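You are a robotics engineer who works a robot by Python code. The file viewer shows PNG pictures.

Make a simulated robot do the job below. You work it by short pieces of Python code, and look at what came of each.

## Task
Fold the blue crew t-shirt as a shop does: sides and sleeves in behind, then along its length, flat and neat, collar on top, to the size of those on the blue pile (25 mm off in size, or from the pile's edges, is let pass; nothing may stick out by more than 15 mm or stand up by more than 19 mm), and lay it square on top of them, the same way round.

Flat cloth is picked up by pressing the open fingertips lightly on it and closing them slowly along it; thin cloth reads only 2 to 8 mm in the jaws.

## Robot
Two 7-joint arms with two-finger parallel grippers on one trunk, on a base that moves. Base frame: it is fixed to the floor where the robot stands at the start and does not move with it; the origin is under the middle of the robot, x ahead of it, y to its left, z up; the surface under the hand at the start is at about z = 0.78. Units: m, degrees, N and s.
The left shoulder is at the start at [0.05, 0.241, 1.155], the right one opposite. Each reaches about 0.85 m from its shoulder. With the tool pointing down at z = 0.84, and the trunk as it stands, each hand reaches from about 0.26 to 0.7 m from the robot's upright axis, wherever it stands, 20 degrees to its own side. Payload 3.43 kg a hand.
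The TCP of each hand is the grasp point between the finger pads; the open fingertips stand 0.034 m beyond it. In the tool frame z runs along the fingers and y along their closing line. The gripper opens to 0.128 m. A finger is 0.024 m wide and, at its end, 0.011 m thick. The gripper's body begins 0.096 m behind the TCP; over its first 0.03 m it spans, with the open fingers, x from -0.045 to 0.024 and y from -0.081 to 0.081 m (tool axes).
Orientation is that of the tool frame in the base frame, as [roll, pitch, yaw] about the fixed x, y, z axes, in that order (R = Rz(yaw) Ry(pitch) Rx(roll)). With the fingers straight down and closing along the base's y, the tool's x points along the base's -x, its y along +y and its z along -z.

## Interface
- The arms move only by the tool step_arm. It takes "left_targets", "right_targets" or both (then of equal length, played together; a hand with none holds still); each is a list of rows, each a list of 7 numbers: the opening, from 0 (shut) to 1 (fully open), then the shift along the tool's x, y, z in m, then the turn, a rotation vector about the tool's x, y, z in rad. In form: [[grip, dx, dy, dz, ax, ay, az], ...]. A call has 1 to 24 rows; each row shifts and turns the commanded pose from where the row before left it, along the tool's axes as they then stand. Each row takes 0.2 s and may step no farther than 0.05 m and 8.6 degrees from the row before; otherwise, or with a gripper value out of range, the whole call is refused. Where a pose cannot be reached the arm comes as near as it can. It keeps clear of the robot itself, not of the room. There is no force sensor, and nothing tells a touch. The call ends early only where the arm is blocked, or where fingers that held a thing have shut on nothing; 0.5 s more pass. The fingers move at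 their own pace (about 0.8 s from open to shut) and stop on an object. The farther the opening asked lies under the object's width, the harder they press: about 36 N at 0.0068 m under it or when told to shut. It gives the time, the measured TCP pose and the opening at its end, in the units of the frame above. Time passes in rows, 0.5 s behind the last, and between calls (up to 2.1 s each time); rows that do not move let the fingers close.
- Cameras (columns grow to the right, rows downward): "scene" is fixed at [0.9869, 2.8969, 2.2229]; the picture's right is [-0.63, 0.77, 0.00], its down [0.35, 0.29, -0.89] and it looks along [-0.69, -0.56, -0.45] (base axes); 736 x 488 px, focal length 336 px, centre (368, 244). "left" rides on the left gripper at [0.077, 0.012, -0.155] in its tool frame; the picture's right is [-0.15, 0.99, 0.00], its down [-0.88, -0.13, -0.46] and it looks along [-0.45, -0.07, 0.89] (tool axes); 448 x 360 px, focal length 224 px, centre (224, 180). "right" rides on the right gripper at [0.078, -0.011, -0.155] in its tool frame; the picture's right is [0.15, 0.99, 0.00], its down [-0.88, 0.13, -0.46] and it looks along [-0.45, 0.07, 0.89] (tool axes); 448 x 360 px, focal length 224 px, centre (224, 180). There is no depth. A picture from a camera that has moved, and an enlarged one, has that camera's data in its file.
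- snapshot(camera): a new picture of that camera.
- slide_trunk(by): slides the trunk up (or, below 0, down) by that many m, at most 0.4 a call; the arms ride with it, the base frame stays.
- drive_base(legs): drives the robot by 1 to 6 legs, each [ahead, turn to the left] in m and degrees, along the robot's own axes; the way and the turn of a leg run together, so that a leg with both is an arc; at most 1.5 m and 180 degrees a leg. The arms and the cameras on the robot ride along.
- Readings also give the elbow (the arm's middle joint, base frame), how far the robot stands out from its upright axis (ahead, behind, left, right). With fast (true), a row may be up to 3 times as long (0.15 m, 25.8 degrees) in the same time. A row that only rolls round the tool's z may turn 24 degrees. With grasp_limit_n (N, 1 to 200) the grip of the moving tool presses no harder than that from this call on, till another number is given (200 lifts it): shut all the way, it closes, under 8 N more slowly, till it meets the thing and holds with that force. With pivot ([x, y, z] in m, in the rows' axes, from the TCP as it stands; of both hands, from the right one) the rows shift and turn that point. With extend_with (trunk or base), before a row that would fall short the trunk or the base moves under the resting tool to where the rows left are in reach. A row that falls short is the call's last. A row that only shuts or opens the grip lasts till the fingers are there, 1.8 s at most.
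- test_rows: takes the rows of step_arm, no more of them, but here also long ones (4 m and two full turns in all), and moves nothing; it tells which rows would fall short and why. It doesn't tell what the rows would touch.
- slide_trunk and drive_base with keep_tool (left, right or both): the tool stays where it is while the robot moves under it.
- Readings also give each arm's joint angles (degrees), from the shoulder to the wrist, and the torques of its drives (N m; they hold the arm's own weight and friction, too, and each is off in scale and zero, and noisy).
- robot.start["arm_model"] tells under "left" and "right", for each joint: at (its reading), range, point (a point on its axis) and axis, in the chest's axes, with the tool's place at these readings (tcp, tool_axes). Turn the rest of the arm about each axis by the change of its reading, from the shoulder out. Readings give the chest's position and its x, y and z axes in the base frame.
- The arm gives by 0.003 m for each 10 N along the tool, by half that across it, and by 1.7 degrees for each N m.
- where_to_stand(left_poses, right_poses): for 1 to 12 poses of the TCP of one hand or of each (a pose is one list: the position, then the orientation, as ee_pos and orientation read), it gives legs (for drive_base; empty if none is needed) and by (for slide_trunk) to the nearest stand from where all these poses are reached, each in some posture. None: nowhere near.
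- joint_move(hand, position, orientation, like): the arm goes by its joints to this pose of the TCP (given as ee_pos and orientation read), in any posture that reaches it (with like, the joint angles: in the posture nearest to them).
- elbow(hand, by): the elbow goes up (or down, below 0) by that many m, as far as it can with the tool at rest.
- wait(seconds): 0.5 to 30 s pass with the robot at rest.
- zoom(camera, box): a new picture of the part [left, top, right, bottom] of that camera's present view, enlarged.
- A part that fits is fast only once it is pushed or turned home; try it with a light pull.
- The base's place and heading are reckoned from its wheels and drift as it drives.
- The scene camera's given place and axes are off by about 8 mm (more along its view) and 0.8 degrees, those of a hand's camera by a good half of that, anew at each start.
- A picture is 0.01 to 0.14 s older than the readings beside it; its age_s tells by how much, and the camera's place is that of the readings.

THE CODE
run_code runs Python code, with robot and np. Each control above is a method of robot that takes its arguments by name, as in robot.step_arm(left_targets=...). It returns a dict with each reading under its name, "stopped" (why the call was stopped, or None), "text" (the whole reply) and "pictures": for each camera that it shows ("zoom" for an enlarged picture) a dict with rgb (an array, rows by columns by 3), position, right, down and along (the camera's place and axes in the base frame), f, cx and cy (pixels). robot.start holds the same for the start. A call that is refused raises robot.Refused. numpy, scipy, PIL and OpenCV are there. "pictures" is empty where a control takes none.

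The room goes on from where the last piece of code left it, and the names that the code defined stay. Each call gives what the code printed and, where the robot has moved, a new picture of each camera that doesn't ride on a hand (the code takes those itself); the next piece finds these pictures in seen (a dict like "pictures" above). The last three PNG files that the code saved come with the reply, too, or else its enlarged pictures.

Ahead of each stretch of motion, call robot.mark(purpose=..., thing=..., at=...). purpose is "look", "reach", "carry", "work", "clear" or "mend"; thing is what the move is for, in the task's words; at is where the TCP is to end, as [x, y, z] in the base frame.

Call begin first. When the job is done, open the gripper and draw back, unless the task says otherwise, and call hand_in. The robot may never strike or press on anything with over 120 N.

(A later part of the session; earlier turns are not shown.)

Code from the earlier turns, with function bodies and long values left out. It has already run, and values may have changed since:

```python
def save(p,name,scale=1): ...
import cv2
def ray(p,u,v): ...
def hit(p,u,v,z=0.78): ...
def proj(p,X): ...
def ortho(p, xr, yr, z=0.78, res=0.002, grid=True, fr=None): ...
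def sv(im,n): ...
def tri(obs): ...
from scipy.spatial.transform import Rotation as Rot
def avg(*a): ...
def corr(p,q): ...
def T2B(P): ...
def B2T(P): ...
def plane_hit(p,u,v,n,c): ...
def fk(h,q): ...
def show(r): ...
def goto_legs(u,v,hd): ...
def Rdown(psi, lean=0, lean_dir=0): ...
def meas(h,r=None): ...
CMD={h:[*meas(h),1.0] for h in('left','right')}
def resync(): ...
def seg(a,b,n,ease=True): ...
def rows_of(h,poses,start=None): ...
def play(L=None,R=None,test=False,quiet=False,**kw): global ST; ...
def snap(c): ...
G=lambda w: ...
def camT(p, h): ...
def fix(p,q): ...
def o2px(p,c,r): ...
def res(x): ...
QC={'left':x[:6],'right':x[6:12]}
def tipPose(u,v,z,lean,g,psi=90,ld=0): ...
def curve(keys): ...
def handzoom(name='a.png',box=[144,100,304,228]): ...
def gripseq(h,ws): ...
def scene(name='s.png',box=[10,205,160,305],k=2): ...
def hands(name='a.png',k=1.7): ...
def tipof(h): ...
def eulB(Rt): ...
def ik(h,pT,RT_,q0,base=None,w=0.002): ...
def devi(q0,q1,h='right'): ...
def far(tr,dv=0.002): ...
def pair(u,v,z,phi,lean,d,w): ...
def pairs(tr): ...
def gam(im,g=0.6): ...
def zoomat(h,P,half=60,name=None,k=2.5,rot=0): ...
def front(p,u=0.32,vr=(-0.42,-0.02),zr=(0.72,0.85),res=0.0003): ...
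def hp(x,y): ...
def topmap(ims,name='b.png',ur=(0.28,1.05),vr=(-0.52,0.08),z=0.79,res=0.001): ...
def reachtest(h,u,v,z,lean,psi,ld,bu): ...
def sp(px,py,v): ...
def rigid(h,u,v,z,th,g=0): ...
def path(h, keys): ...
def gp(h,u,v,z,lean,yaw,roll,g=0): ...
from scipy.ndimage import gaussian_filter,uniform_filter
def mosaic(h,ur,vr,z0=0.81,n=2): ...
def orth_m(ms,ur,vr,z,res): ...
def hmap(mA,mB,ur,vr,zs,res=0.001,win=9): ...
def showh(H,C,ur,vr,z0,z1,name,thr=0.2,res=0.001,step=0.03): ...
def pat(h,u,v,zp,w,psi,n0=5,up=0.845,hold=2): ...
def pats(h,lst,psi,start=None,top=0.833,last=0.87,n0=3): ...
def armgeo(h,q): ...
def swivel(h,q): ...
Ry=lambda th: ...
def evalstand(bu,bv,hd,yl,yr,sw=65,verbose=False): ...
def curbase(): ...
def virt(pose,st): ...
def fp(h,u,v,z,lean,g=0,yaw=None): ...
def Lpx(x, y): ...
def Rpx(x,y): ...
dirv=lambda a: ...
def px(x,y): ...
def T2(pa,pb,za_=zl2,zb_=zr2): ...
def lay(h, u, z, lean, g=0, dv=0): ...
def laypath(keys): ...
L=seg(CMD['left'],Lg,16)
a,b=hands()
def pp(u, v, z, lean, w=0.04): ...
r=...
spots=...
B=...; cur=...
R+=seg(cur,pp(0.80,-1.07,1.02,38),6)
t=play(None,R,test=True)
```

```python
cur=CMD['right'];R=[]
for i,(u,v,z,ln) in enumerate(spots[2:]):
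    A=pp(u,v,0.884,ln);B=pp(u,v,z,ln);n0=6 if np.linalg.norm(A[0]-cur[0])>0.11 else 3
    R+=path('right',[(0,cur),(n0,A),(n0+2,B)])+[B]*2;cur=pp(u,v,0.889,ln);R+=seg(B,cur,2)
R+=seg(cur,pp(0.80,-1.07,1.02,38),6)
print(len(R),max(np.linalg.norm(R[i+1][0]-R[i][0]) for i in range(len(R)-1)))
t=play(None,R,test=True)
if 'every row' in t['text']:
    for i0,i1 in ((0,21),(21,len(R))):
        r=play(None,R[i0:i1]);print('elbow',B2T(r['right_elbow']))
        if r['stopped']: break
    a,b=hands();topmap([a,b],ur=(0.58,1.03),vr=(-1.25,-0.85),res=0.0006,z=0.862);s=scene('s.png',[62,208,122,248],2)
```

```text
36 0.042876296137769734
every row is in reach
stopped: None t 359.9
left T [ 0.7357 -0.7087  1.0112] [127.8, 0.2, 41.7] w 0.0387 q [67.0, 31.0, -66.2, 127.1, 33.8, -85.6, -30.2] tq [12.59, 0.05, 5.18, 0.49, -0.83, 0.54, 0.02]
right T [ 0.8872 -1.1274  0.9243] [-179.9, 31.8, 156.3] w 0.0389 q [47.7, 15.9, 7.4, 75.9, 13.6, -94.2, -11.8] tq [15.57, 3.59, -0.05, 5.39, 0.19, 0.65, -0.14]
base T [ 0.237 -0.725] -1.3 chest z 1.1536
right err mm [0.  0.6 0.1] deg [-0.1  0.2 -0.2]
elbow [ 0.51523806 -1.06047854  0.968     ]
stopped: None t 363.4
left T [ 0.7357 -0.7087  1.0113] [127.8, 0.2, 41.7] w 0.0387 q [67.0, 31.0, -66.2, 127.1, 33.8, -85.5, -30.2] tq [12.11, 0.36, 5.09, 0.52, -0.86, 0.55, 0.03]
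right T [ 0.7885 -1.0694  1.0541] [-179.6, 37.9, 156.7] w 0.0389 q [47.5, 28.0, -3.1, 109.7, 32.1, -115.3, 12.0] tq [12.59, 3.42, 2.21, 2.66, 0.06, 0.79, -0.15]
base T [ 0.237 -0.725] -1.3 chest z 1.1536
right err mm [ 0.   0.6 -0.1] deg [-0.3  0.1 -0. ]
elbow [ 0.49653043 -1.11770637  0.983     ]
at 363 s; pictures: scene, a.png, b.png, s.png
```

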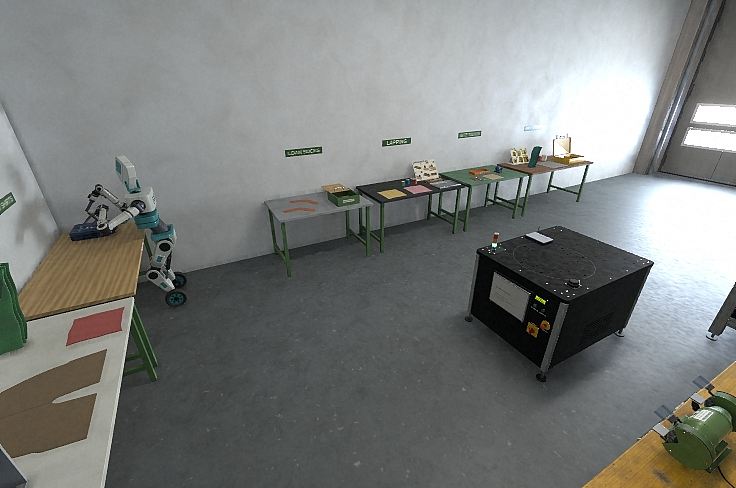

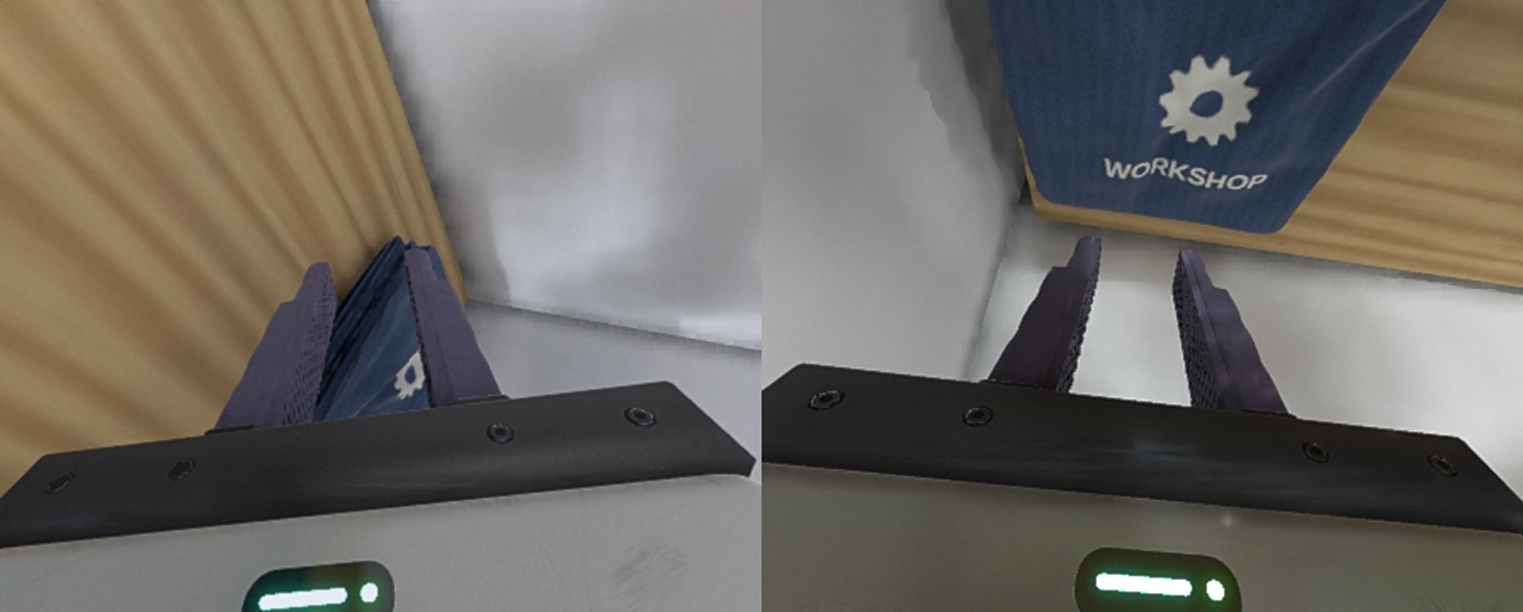

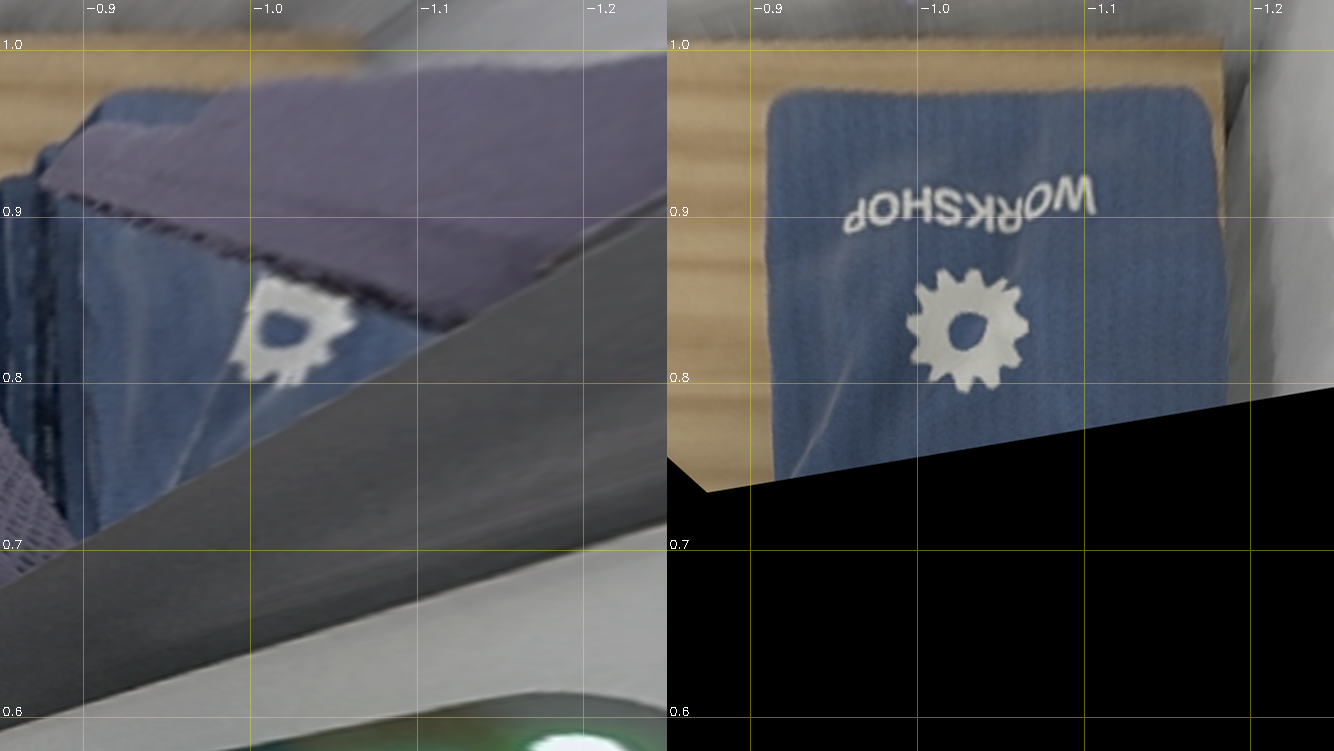

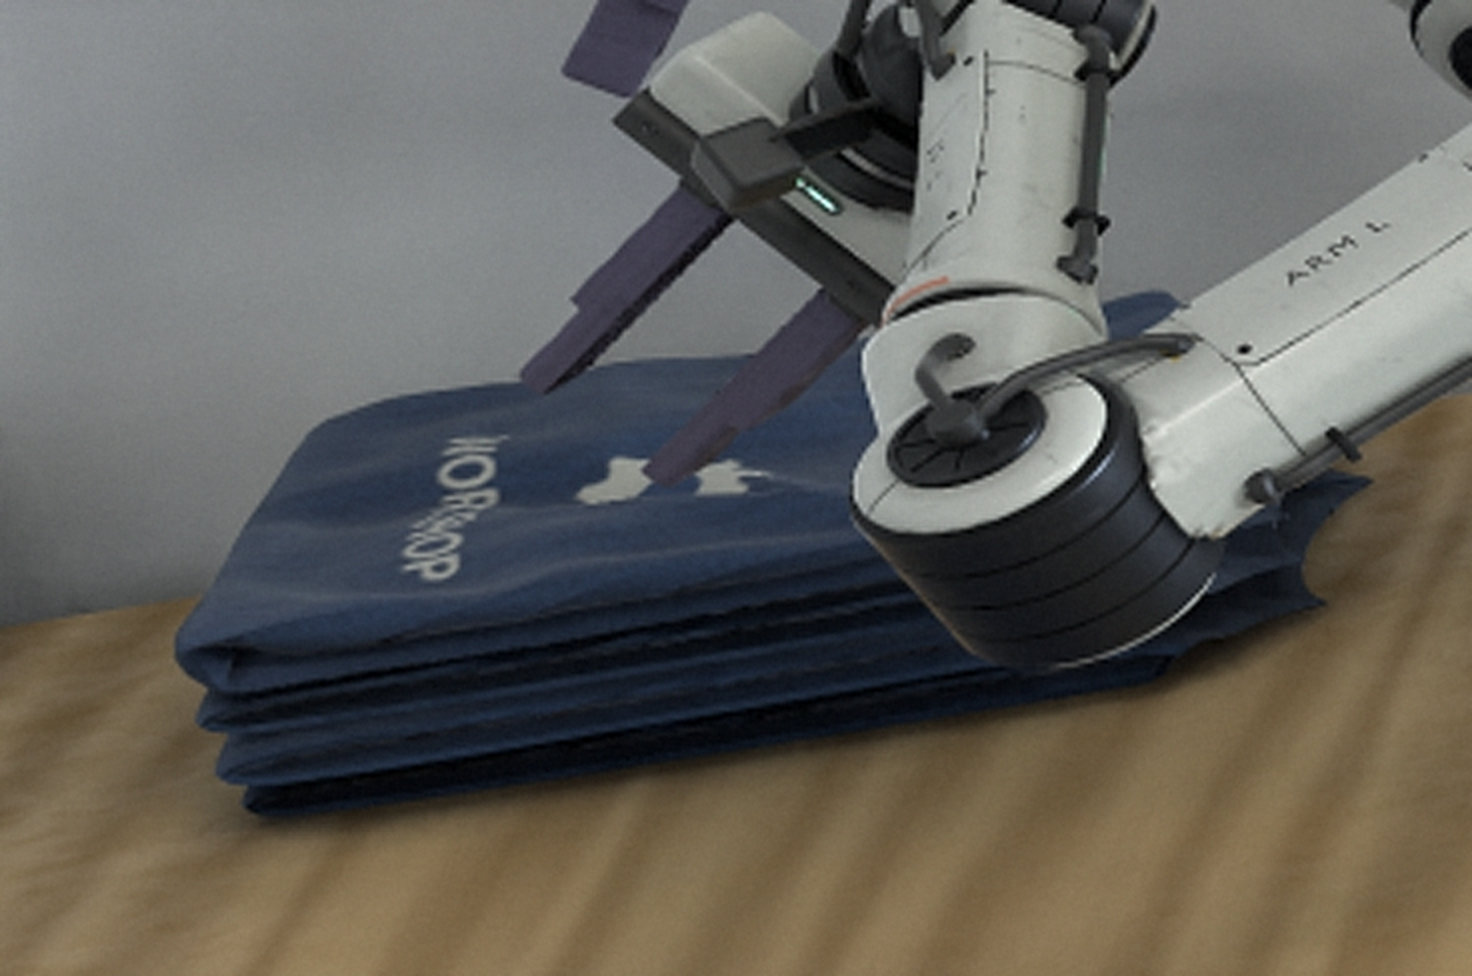

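```python
print('scene far sil (pile top reads 0.843)',[sp(x,y,-1.165).tolist() for x,y in [(320,422),(400,397),(470,387),(520,380),(640,360),(740,356),(1165,293)]])
print('scene near',[sp(x,y,-0.935).tolist() for x,y in [(178,640),(250,625),(600,585)]])
ur=(0.74,0.99);vr=(-1.20,-0.89)
mB=mosaic('right',ur,vr,z0=0.862,n=1)
zl=fix(robot.zoom(camera='left',box=[180,130,280,250])['pictures']['zoom'],QC['left'])
sv(cv2.resize(gam(np.hstack([np.rot90(zl['rgb'],1)[:360],mB[0]['rgb']]),0.6),None,fx=1.8,fy=1.8,interpolation=cv2.INTER_CUBIC),'a.png')
print(B2T(a['position']),B2T(b['position']))
# letter heights from their shift along u in the right camera (the word lies at u=0.9005)
nu=T2B([1,0,0])
for nm,x,y in [('W',1116,170),('O',1140,169),('R',1160,168),('K',1180,172),('S',1198,177),('H',1219,179),('O',1240,181),('P',1258,182)]:
    print(nm,np.round(B2T(plane_hit(b,(x-762)/1.7,y/1.7,nu,0.9015)),3))
```

```text
scene far sil (pile top reads 0.843) [[0.9474, -1.165, 0.8731], [0.9186, -1.165, 0.8786], [0.8948, -1.165, 0.8782], [0.8778, -1.165, 0.8779], [0.8363, -1.165, 0.8786], [0.803, -1.165, 0.8736], [0.6523, -1.165, 0.8724]]
scene near [[0.9533, -0.935, 0.8675], [0.9299, -0.935, 0.8688], [0.8186, -0.935, 0.8618]]
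[ 0.66544481 -0.59220218  1.11703133] [ 0.63712429 -1.07849561  1.1292261 ]
W [ 0.901 -1.095  0.874]
O [ 0.901 -1.074  0.869]
R [ 0.902 -1.055  0.864]
K [ 0.902 -1.036  0.864]
S [ 0.901 -1.019  0.867]
H [ 0.901 -0.999  0.865]
O [ 0.902 -0.979  0.863]
P [ 0.901 -0.961  0.861]
at 363 s; pictures: a.png
```

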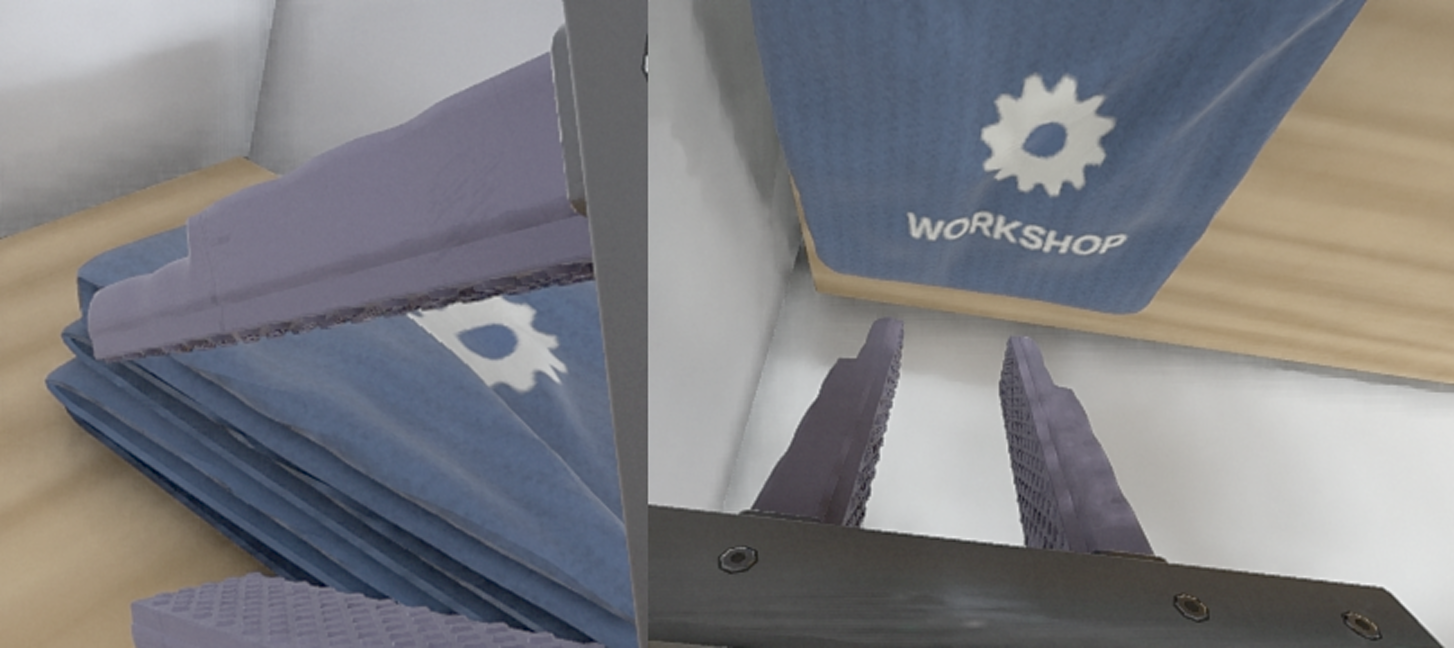

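```python
robot.mark(purpose='clear',thing='blue crew t-shirt',at=T2B(CMD['right'][0]).tolist())
Lg=gp('left',0.70,-0.74,1.04,55,22,0,1.0);Rg=pp(0.77,-1.06,1.05,36);Rg[2]=1.0
L=seg(CMD['left'],Lg,6);R=seg(CMD['right'],Rg,6)
t=play(L,R,test=True)
if 'every row' in t['text']:
    r=play(L,R);print('elbow',B2T(r['right_elbow']))
    a,b=hands()
    ur=(0.70,0.99);vr=(-1.20,-0.89)
    mA=mosaic('left',ur,vr,z0=0.862,n=2);mB=mosaic('right',ur,vr,z0=0.862,n=2)
    sv(gam(np.hstack([orth_m(m,ur,vr,0.865,0.0004) for m in (mA,mB)]).astype(np.uint8),0.6),'b.png')
```

```text
every row is in reach
stopped: None t 365.0
left T [ 0.674  -0.7293  1.0598] [124.9, -0.1, 44.6] w 0.128 q [72.6, 21.4, -65.9, 135.9, 33.3, -104.0, -19.5] tq [11.99, -0.63, 4.47, -0.78, -0.85, 0.45, -0.02]
right T [ 0.7597 -1.059   1.0842] [-179.8, 36.2, 156.3] w 0.1278 q [54.6, 40.9, -13.9, 113.3, 49.2, -115.1, 27.4] tq [11.12, 2.9, 3.28, 0.93, -0.13, 0.66, -0.19]
base T [ 0.237 -0.725] -1.3 chest z 1.1544
left err mm [-0.1  0.2  0.3] deg [ 0.1 -0.1  0.1]
right err mm [-0.1  1.  -0.4] deg [-0.2 -0.2 -0.3]
elbow [ 0.4842407  -1.17213947  1.033     ]
at 365 s; pictures: scene, a.png, b.png
```

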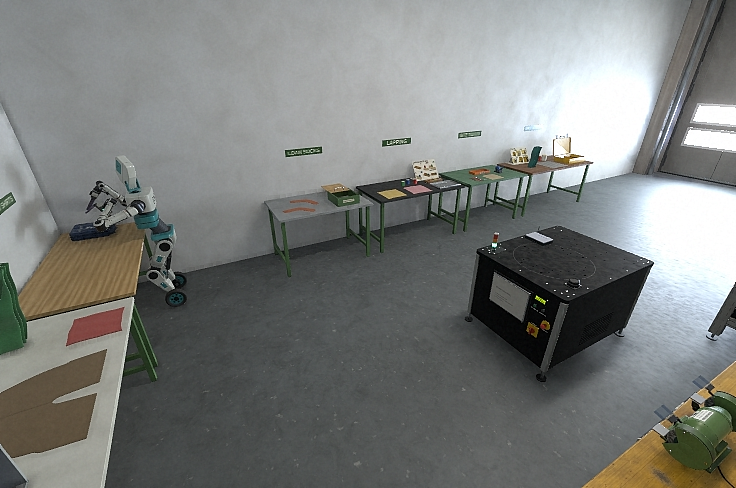

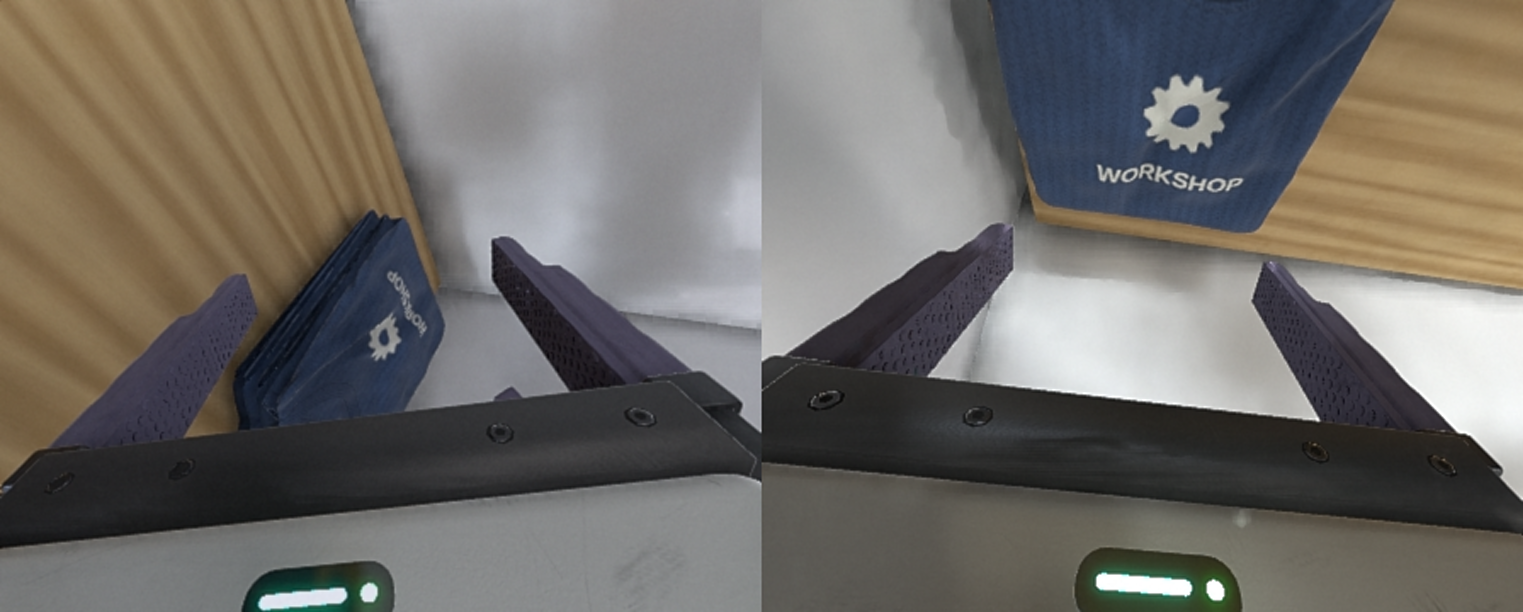

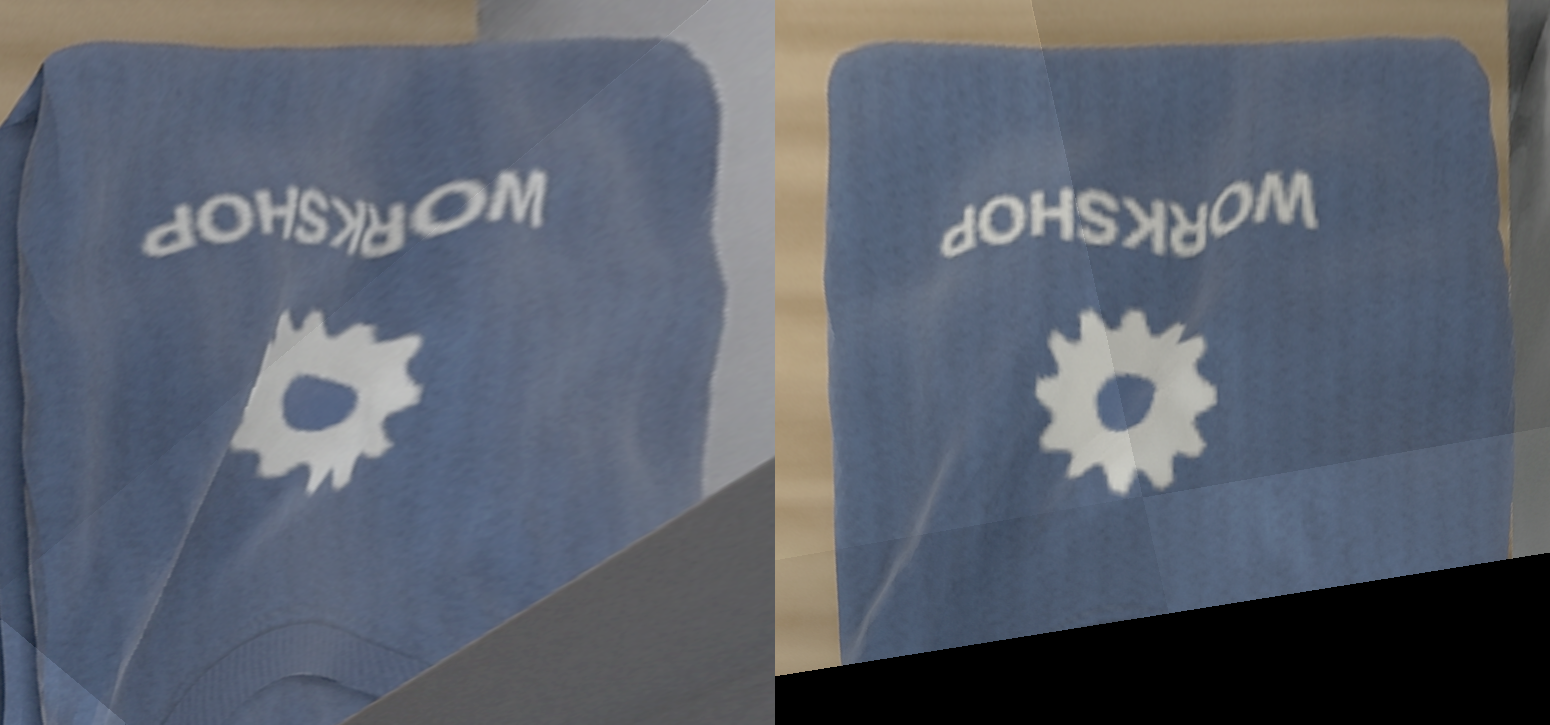

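```python
def feat(ms,z,res):
    acc=None
    for p in ms:
        im=ortho(p,ur,vr,z=z,res=res,grid=False,fr=T2B).astype(np.float32)
        ok=(im[...,2]>im[...,0]*1.35)
        m=cv2.erode(ok.astype(np.uint8),np.ones((5,5)))>0
        g=np.log(im.mean(2)+5);w=m.astype(np.float32)
        sm=lambda s_:gaussian_filter(g*w,s_)/(gaussian_filter(w,s_)+1e-6)
        f=sm((1.0,2.0))-sm((4.0,2.0))      # band-pass along u only: the ribs drop out
        f=np.clip(f/(1.4826*np.median(np.abs(f[m]))+1e-9),-2.5,2.5)*w if m.any() else f*0
        acc=f if acc is None else np.where(m,f,acc)
    return acc
zs=np.arange(0.848,0.892,0.001);res=0.0006;sc=[]
for z in zs:
    fa,fb=feat(mA,z,res),feat(mB,z,res)
    best=None
    for du in (-2,-1,0,1,2):
        c=gaussian_filter(fa*np.roll(fb,du,0),(16,9))/np.sqrt(gaussian_filter(fa*fa,(16,9))*gaussian_filter(fb*fb,(16,9))+1e-2)
        sc.append(c)
sc=np.array(sc).reshape(len(zs),5,*c.shape);print([round(float(sc[:,k].max(0).mean()),3) for k in range(5)])
k=int(np.argmax([sc[:,k].max(0).mean() for k in range(5)]));S_=sc[:,k];H=zs[S_.argmax(0)];C=S_.max(0)
for i in range(25,H.shape[0]-40,42):
    print('%.3f'%(ur[1]-i*res),' '.join(('%3d'%round((H[i,j]-0.84)*1000) if C[i,j]>0.3 else '  .') for j in range(50,H.shape[1]-20,25)))
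print('v    ',' '.join('%3d'%round(-(vr[1]-j*res)*100) for j in range(50,H.shape[1]-20,25)))
im=cv2.applyColorMap((np.clip((H-0.85)/0.04,0,1)*255).astype(np.uint8),cv2.COLORMAP_JET)[...,::-1].copy();im[C<0.3]=40;sv(cv2.resize(im,None,fx=1.5,fy=1.5),'a.png')
```

```text
[0.29, 0.346, 0.309, 0.225, 0.197]
0.975   .  27  26  23  23  22  21  20  19   .  16  20  22  23  24  26  26   8
0.950  27  27  25  19  19  19  19  20  17  14  16  46  39  23  24  24  26   .
0.925  27  22  19  19  21  23   .  32   .  14  39  25   .  27  26  24  25  26
0.899  26  19  18  24  25  26  21  20   .  14  23  28  27  26  26  25  25   8
0.874  24  19  26  28  28  27   .   .  13  20  27  29  28  28  28  28  28  27
0.849  26  24  24  30  29  28   .   .   .   .  22  29  29  28  27  24  22  23
0.824  26  23  24  30  31   .   .   .   .  12  19  26  26  25  24   .  20  20
0.799  25  22   .   .   .  15  19  14  12  12  14  22  25  26  27   .  23   .
0.773  23  21   .   .  15  16  15  14  12  12  13  16  23  25  27   8   .   .
0.748  22   .   .   .  15  15  15  15  13   .  12  16   .  25   .   .   .   .
v      92  94  95  96  98 100 101 102 104 106 107 108 110 112 113 114 116 118
at 365 s; pictures: a.png
```

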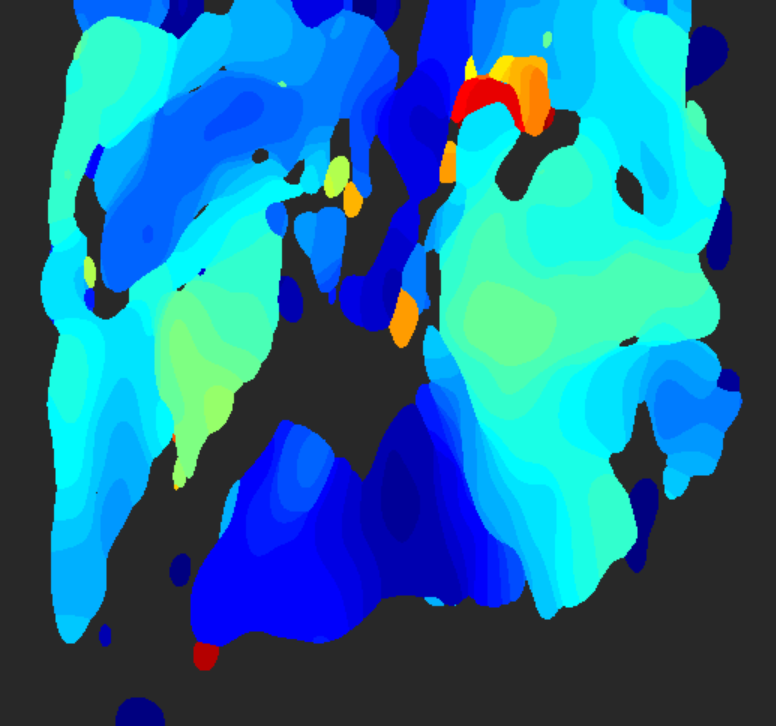

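```python
robot.mark(purpose='clear',thing='blue crew t-shirt',at=T2B(CMD['right'][0]-[0.22,0,0]).tolist())
r=robot.drive_base(legs=[[-0.22,0]]);ST=r;resync();show(r);print('elbow',B2T(r['right_elbow']))
a,b=hands()
ur=(0.59,1.0);vr=(-1.22,-0.87)
mB=mosaic('right',ur,vr,z0=0.85,n=2);mA=mosaic('left',ur,vr,z0=0.85,n=2)
def gridit(im,ur,vr,res):
    im=gam(im.astype(np.uint8),0.6).copy()
    for u in np.arange(0.6,1.0,0.05): y=int((ur[1]-u)/res);cv2.line(im,(0,y),(14,y),(255,255,0),1);cv2.putText(im,'%.2f'%u,(16,y+4),0,0.4,(255,255,0),1)
    for v in np.arange(-1.2,-0.88,0.05): x=int((vr[1]-v)/res);cv2.line(im,(x,0),(x,14),(255,255,0),1);cv2.putText(im,'%.2f'%v,(x-18,26),0,0.4,(255,255,0),1)
    return im
sv(np.hstack([gridit(orth_m(m,ur,vr,0.855,0.00046),ur,vr,0.00046) for m in (mA,mB)]),'b.png')
s=scene('s.png',[62,208,122,248],2)
```

```text
stopped: None t 366.5
left T [ 0.4552 -0.7237  1.0606] [124.8, -0.1, 44.6] w 0.128 q [72.6, 21.4, -65.9, 135.9, 33.3, -104.0, -19.5] tq [11.74, -0.58, 4.48, -0.9, -0.96, 0.4, 0.03]
right T [ 0.5404 -1.0539  1.0854] [-179.8, 36.3, 156.3] w 0.1278 q [54.4, 40.9, -13.7, 113.4, 49.2, -115.1, 27.3] tq [11.81, 3.6, 3.04, 1.05, -0.21, 0.68, -0.1]
base T [ 0.021 -0.717] -1.7 chest z 1.1544
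elbow [ 0.26597498 -1.16684074  1.032     ]
at 366 s; pictures: scene, a.png, b.png, s.png
```

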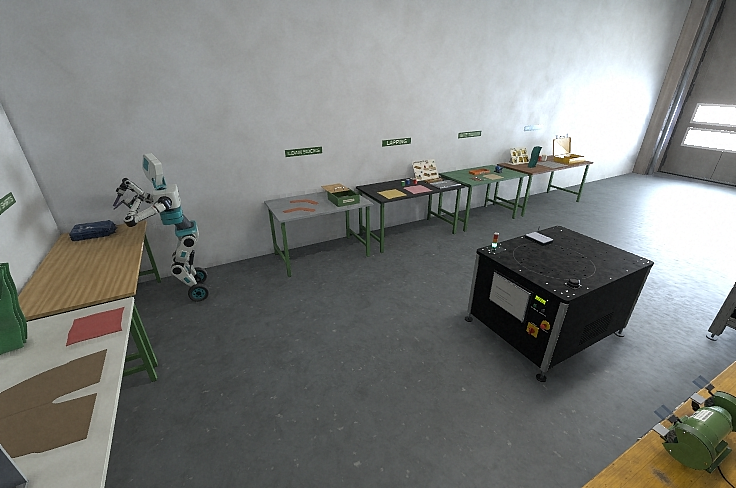

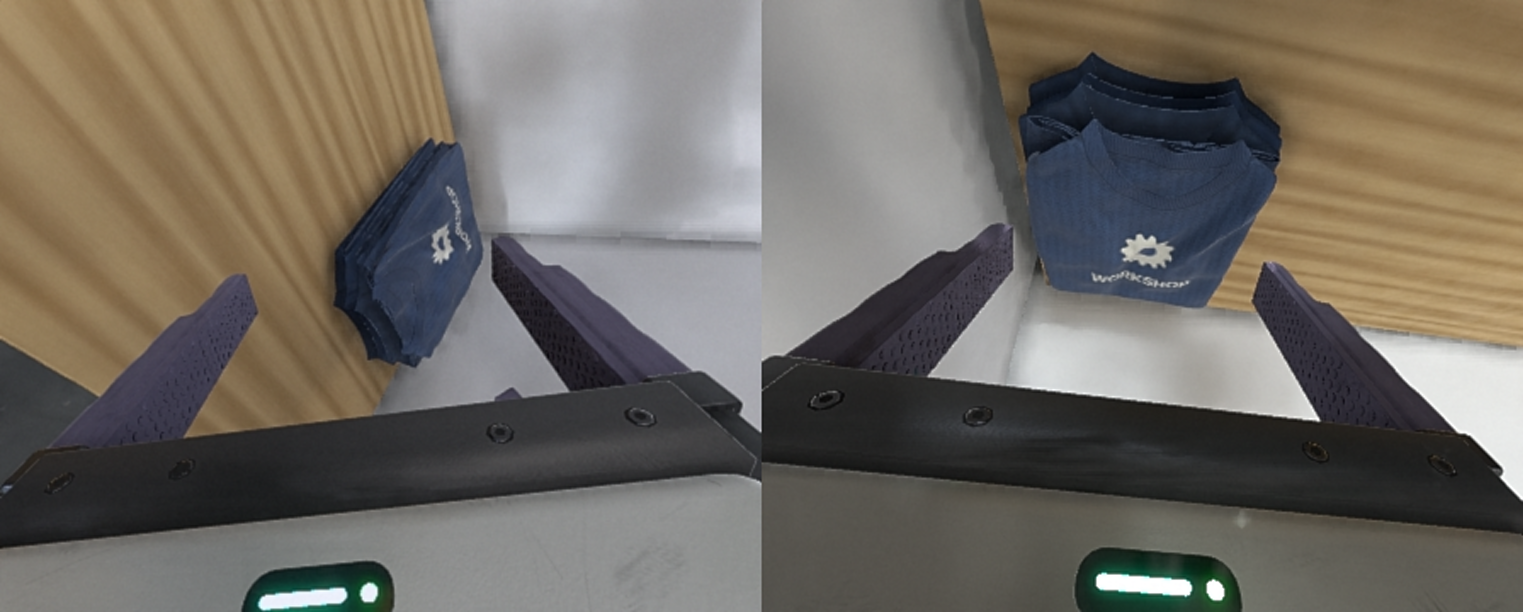

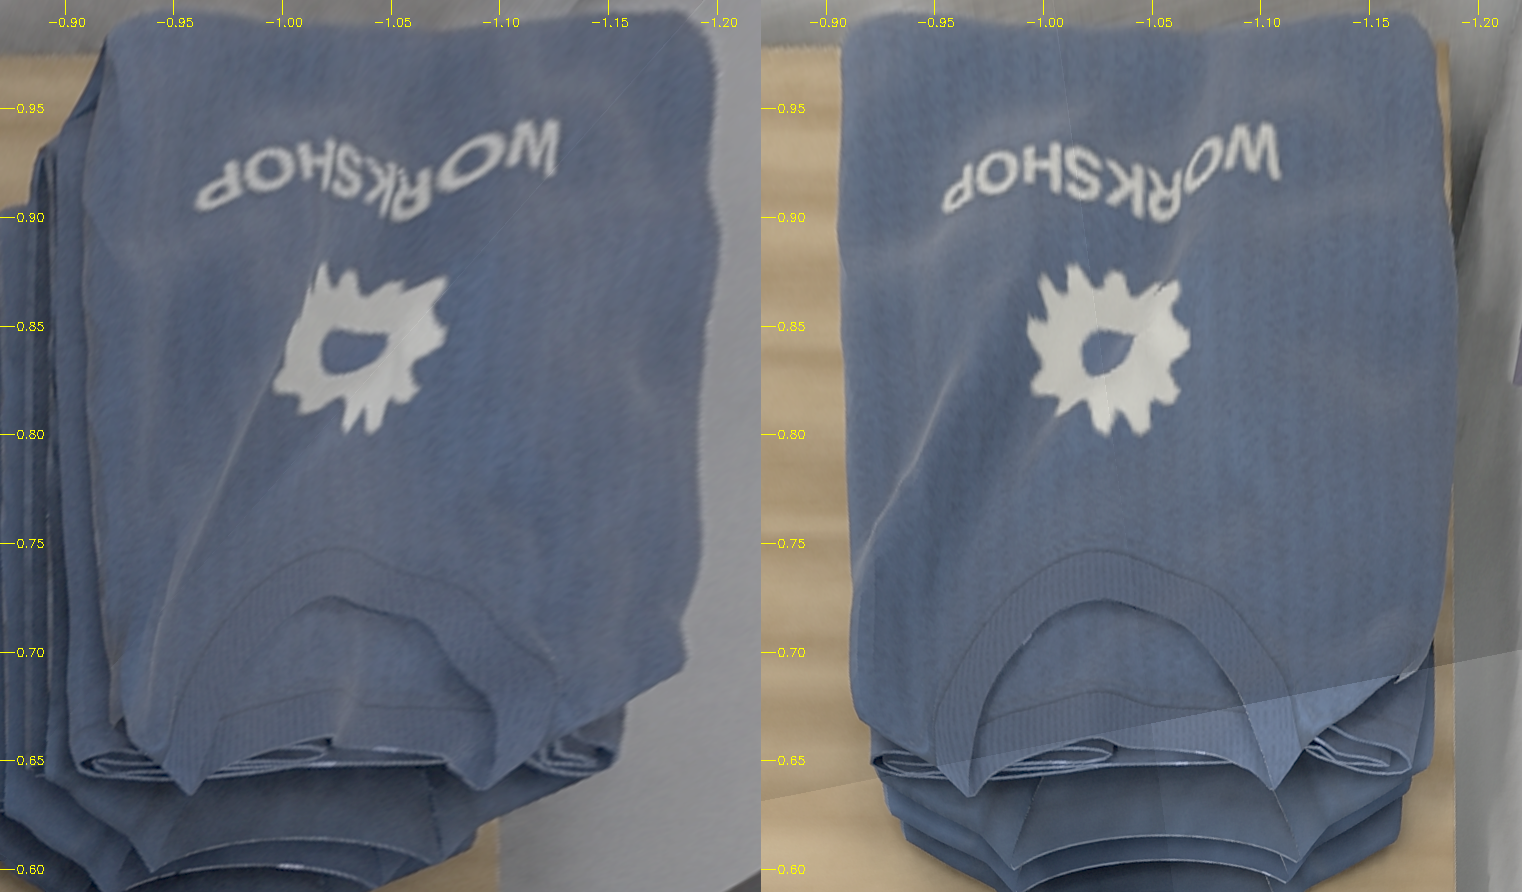

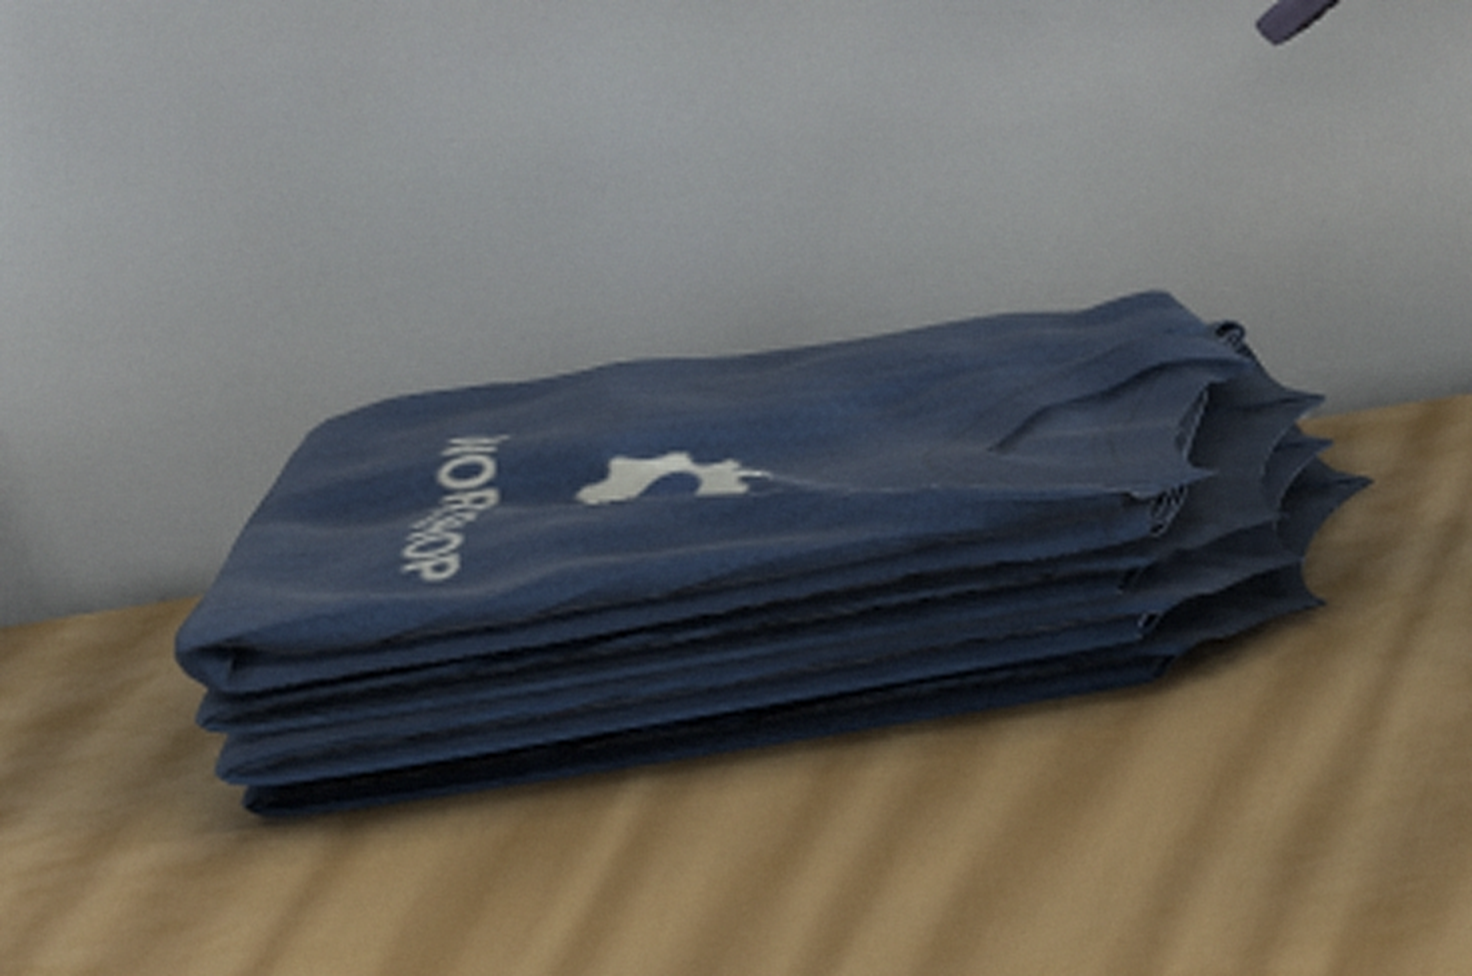

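```python
def tro(pl,pr,res=0.00046,z=0.855):
    obs=[]
    for p,(x,y) in ((a,pl),(b,pr)):
        c=proj(p,T2B([ur[1]-y*res,vr[1]-x*res,z]))[0];obs.append((p,c[0],c[1]))
    X,e=tri(obs);return np.round(B2T(X),3)
for nm,pl,pr in [('L tip',(191,796),(209,796)),('R tip',(488,789),(512,789)),('hem L',(78,768),(112,765)),('hem R',(618,765),(650,770)),('R shoulder',(685,668),(660,665)),('L shoulder',(124,716),(100,717)),('pile L tip',(152,870),(252,868)),('far R corner',(695,22),(655,20)),('far L corner',(115,22),(92,22))]:
    print(nm,tro(pl,pr))
z2=zoomat('right',[0.66,-1.05,0.85],half=85);sv(cv2.resize(gam(z2['rgb'][::-1,::-1],0.55),None,fx=3,fy=3,interpolation=cv2.INTER_CUBIC),'a.png')
```

```text
L tip [ 0.639 -0.964  0.849]
R tip [ 0.643 -1.107  0.847]
hem L [ 0.657 -0.917  0.844]
hem R [ 0.657 -1.173  0.844]
R shoulder [ 0.685 -1.171  0.863]
L shoulder [ 0.664 -0.919  0.862]
pile L tip [ 0.625 -0.977  0.82 ]
far R corner [ 0.966 -1.167  0.867]
far L corner [ 0.976 -0.916  0.862]
at 366 s; pictures: a.png
```

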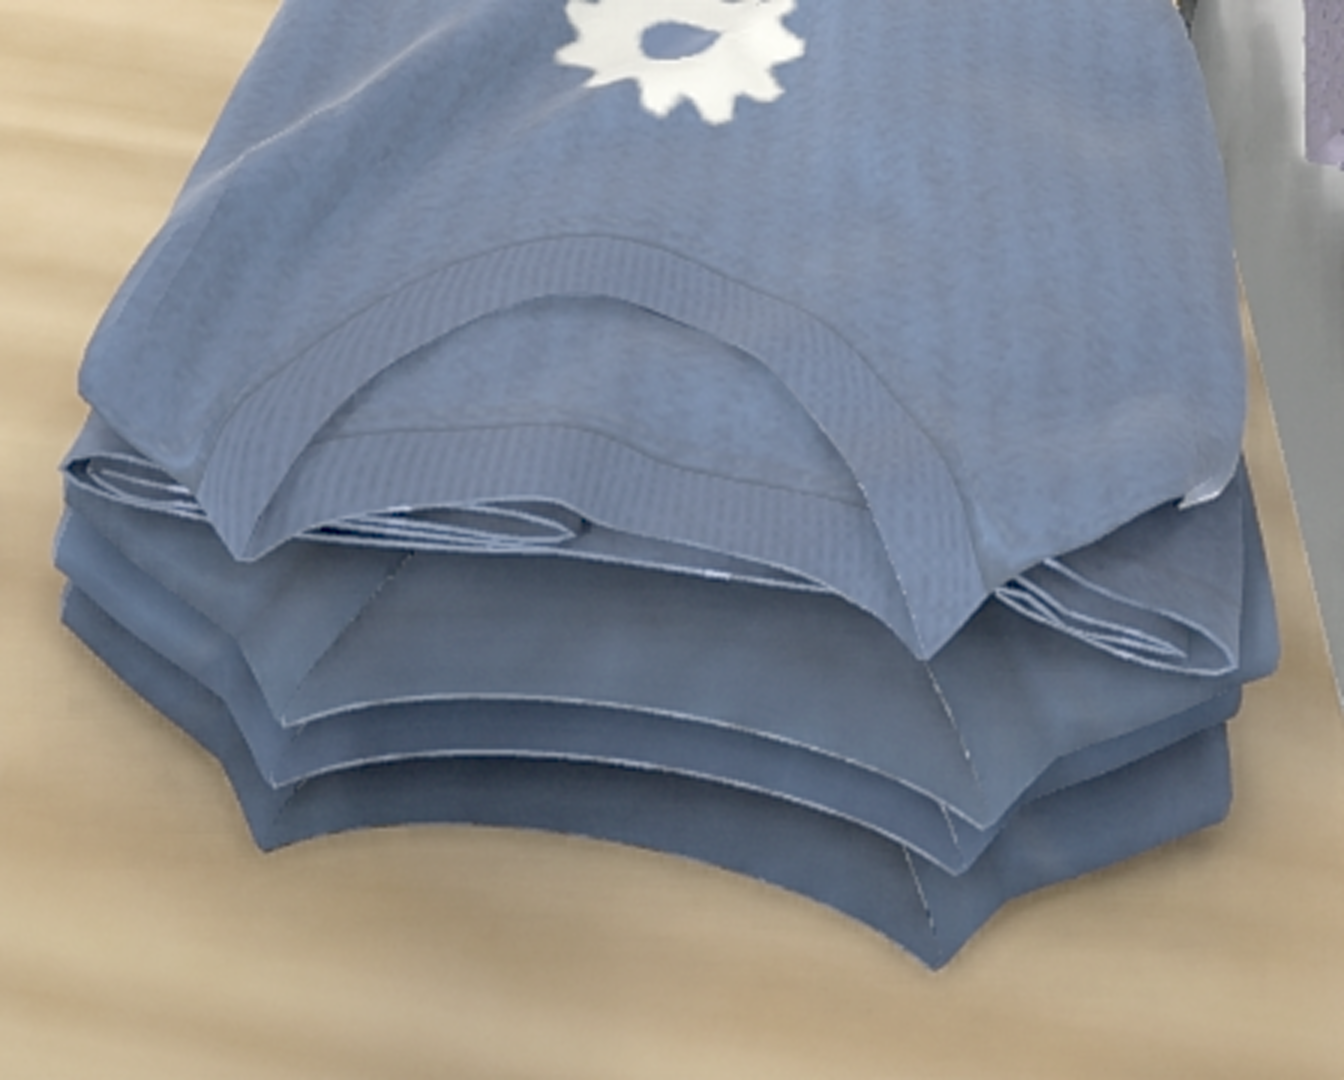

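```python
st=(0.19,-0.745,-17.0)
def pin(h,du,z,w): 
    return tipPose(0.708+du,-0.938 if h=='left' else -1.14,z,0,G(w),90)
P={h:seg(CMD[h],virt(pin(h,0,0.93,0.032),st),14) for h in CMD}
Q={h:[virt(pin(h,du,z,0.032),st) for du,z in ((0,0.85),(-0.01,0.88),(-0.04,0.855),(-0.04,0.93))] for h in CMD}
t=play(P['left']+Q['left'],P['right']+Q['right'],test=True)
print([round(np.degrees(Rot.from_matrix(P[h][7][1]@P[h][6][1].T).magnitude()),1) for h in P],[round(np.linalg.norm(P[h][7][0]-P[h][6][0]),3) for h in P])
for h in CMD:
    p=P[h][-1];q,e=ik(h,p[0],p[1],np.array(ST[h+'_joint angles']));print(h,np.round(q),e)
```

```text
every row is in reach
[np.float64(6.0), np.float64(7.5)] [np.float64(0.014), np.float64(0.016)]
left [  79.  -10.  -53.   48.   54. -110.  -25.] 1.0128176408984702e-05
right [  74.   15.  -37.   54.   45. -115.   94.] 5.686778779951694e-06
at 366 s; pictures: scene
```

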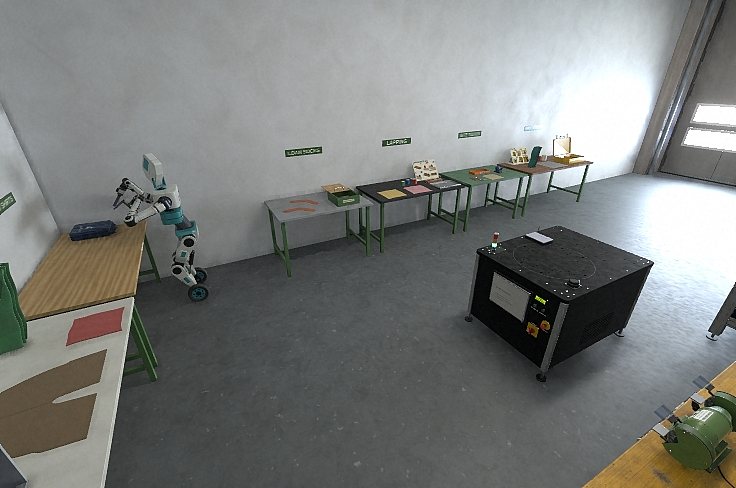

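```python
robot.mark(purpose='mend',thing='blue crew t-shirt',at=T2B(pin('right',0,0.85,0.032)[0]).tolist())
r=play(P['left'],P['right'])
el=B2T(r['right_elbow']);bu,bv,bh=curbase()
e_r=Rot.from_euler('z',-bh,degrees=True).apply(el-[bu,bv,0]);e_f=np.array([st[0],st[1],0])+Rot.from_euler('z',st[2],degrees=True).apply(e_r);print('elbow now',el,'after drive',e_f)
if e_f[1]>-1.185 and not r['stopped']:
    r=robot.drive_base(legs=[[0.171,float(st[2]-bh)]]);ST=r;resync();show(r);print(tipof('left'),tipof('right'),B2T(r['right_elbow']))
    a,b=hands();topmap([a,b],ur=(0.58,1.0),vr=(-1.25,-0.85),res=0.0006,z=0.858);s=scene('s.png',[62,208,122,248],2)
```

```text
stopped: None t 370.3
left T [ 0.5731 -0.7656  0.9627] [179.9, 0.0, 81.9] w 0.0319 q [84.8, -6.8, -67.4, 48.3, 70.2, -103.4, -21.5] tq [16.96, -0.03, 3.51, 1.21, -0.07, 0.1, 0.04]
right T [ 0.6267 -0.9606  0.9626] [-180.0, -0.1, 81.9] w 0.0319 q [80.1, 20.9, -56.4, 53.8, 63.8, -107.7, 99.2] tq [17.56, 0.86, 3.69, 2.65, 0.14, 0.07, -0.13]
base T [ 0.021 -0.717] -1.7 chest z 1.1553
left err mm [ 1.3  0.3 -1.3] deg [ 0.  -0.1  0.1]
right err mm [ 1.5  0.1 -1.4] deg [0.1 0.  0.1]
elbow now [ 0.35650726 -1.06415721  1.116     ] after drive [ 0.4214016  -1.16872753  1.116     ]
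stopped: None t 372.2
left T [ 0.7095 -0.9284  0.9629] [179.9, 0.1, 67.2] w 0.0319 q [84.8, -6.9, -67.4, 48.3, 70.2, -103.4, -21.5] tq [17.21, -0.5, 3.56, 1.14, -0.07, 0.11, 0.06]
right T [ 0.7128 -1.1303  0.9628] [180.0, -0.1, 67.1] w 0.0319 q [80.3, 20.7, -56.4, 53.3, 63.8, -107.6, 99.0] tq [17.48, 1.12, 3.59, 2.96, 0.08, 0.08, -0.07]
base T [ 0.19  -0.746] -16.2 chest z 1.1553
[ 0.7095384  -0.92850827  0.9289001 ] [ 0.71284188 -1.13023161  0.92880005] [ 0.42518345 -1.16175429  1.116     ]
at 372 s; pictures: scene, a.png, b.png, s.png
```

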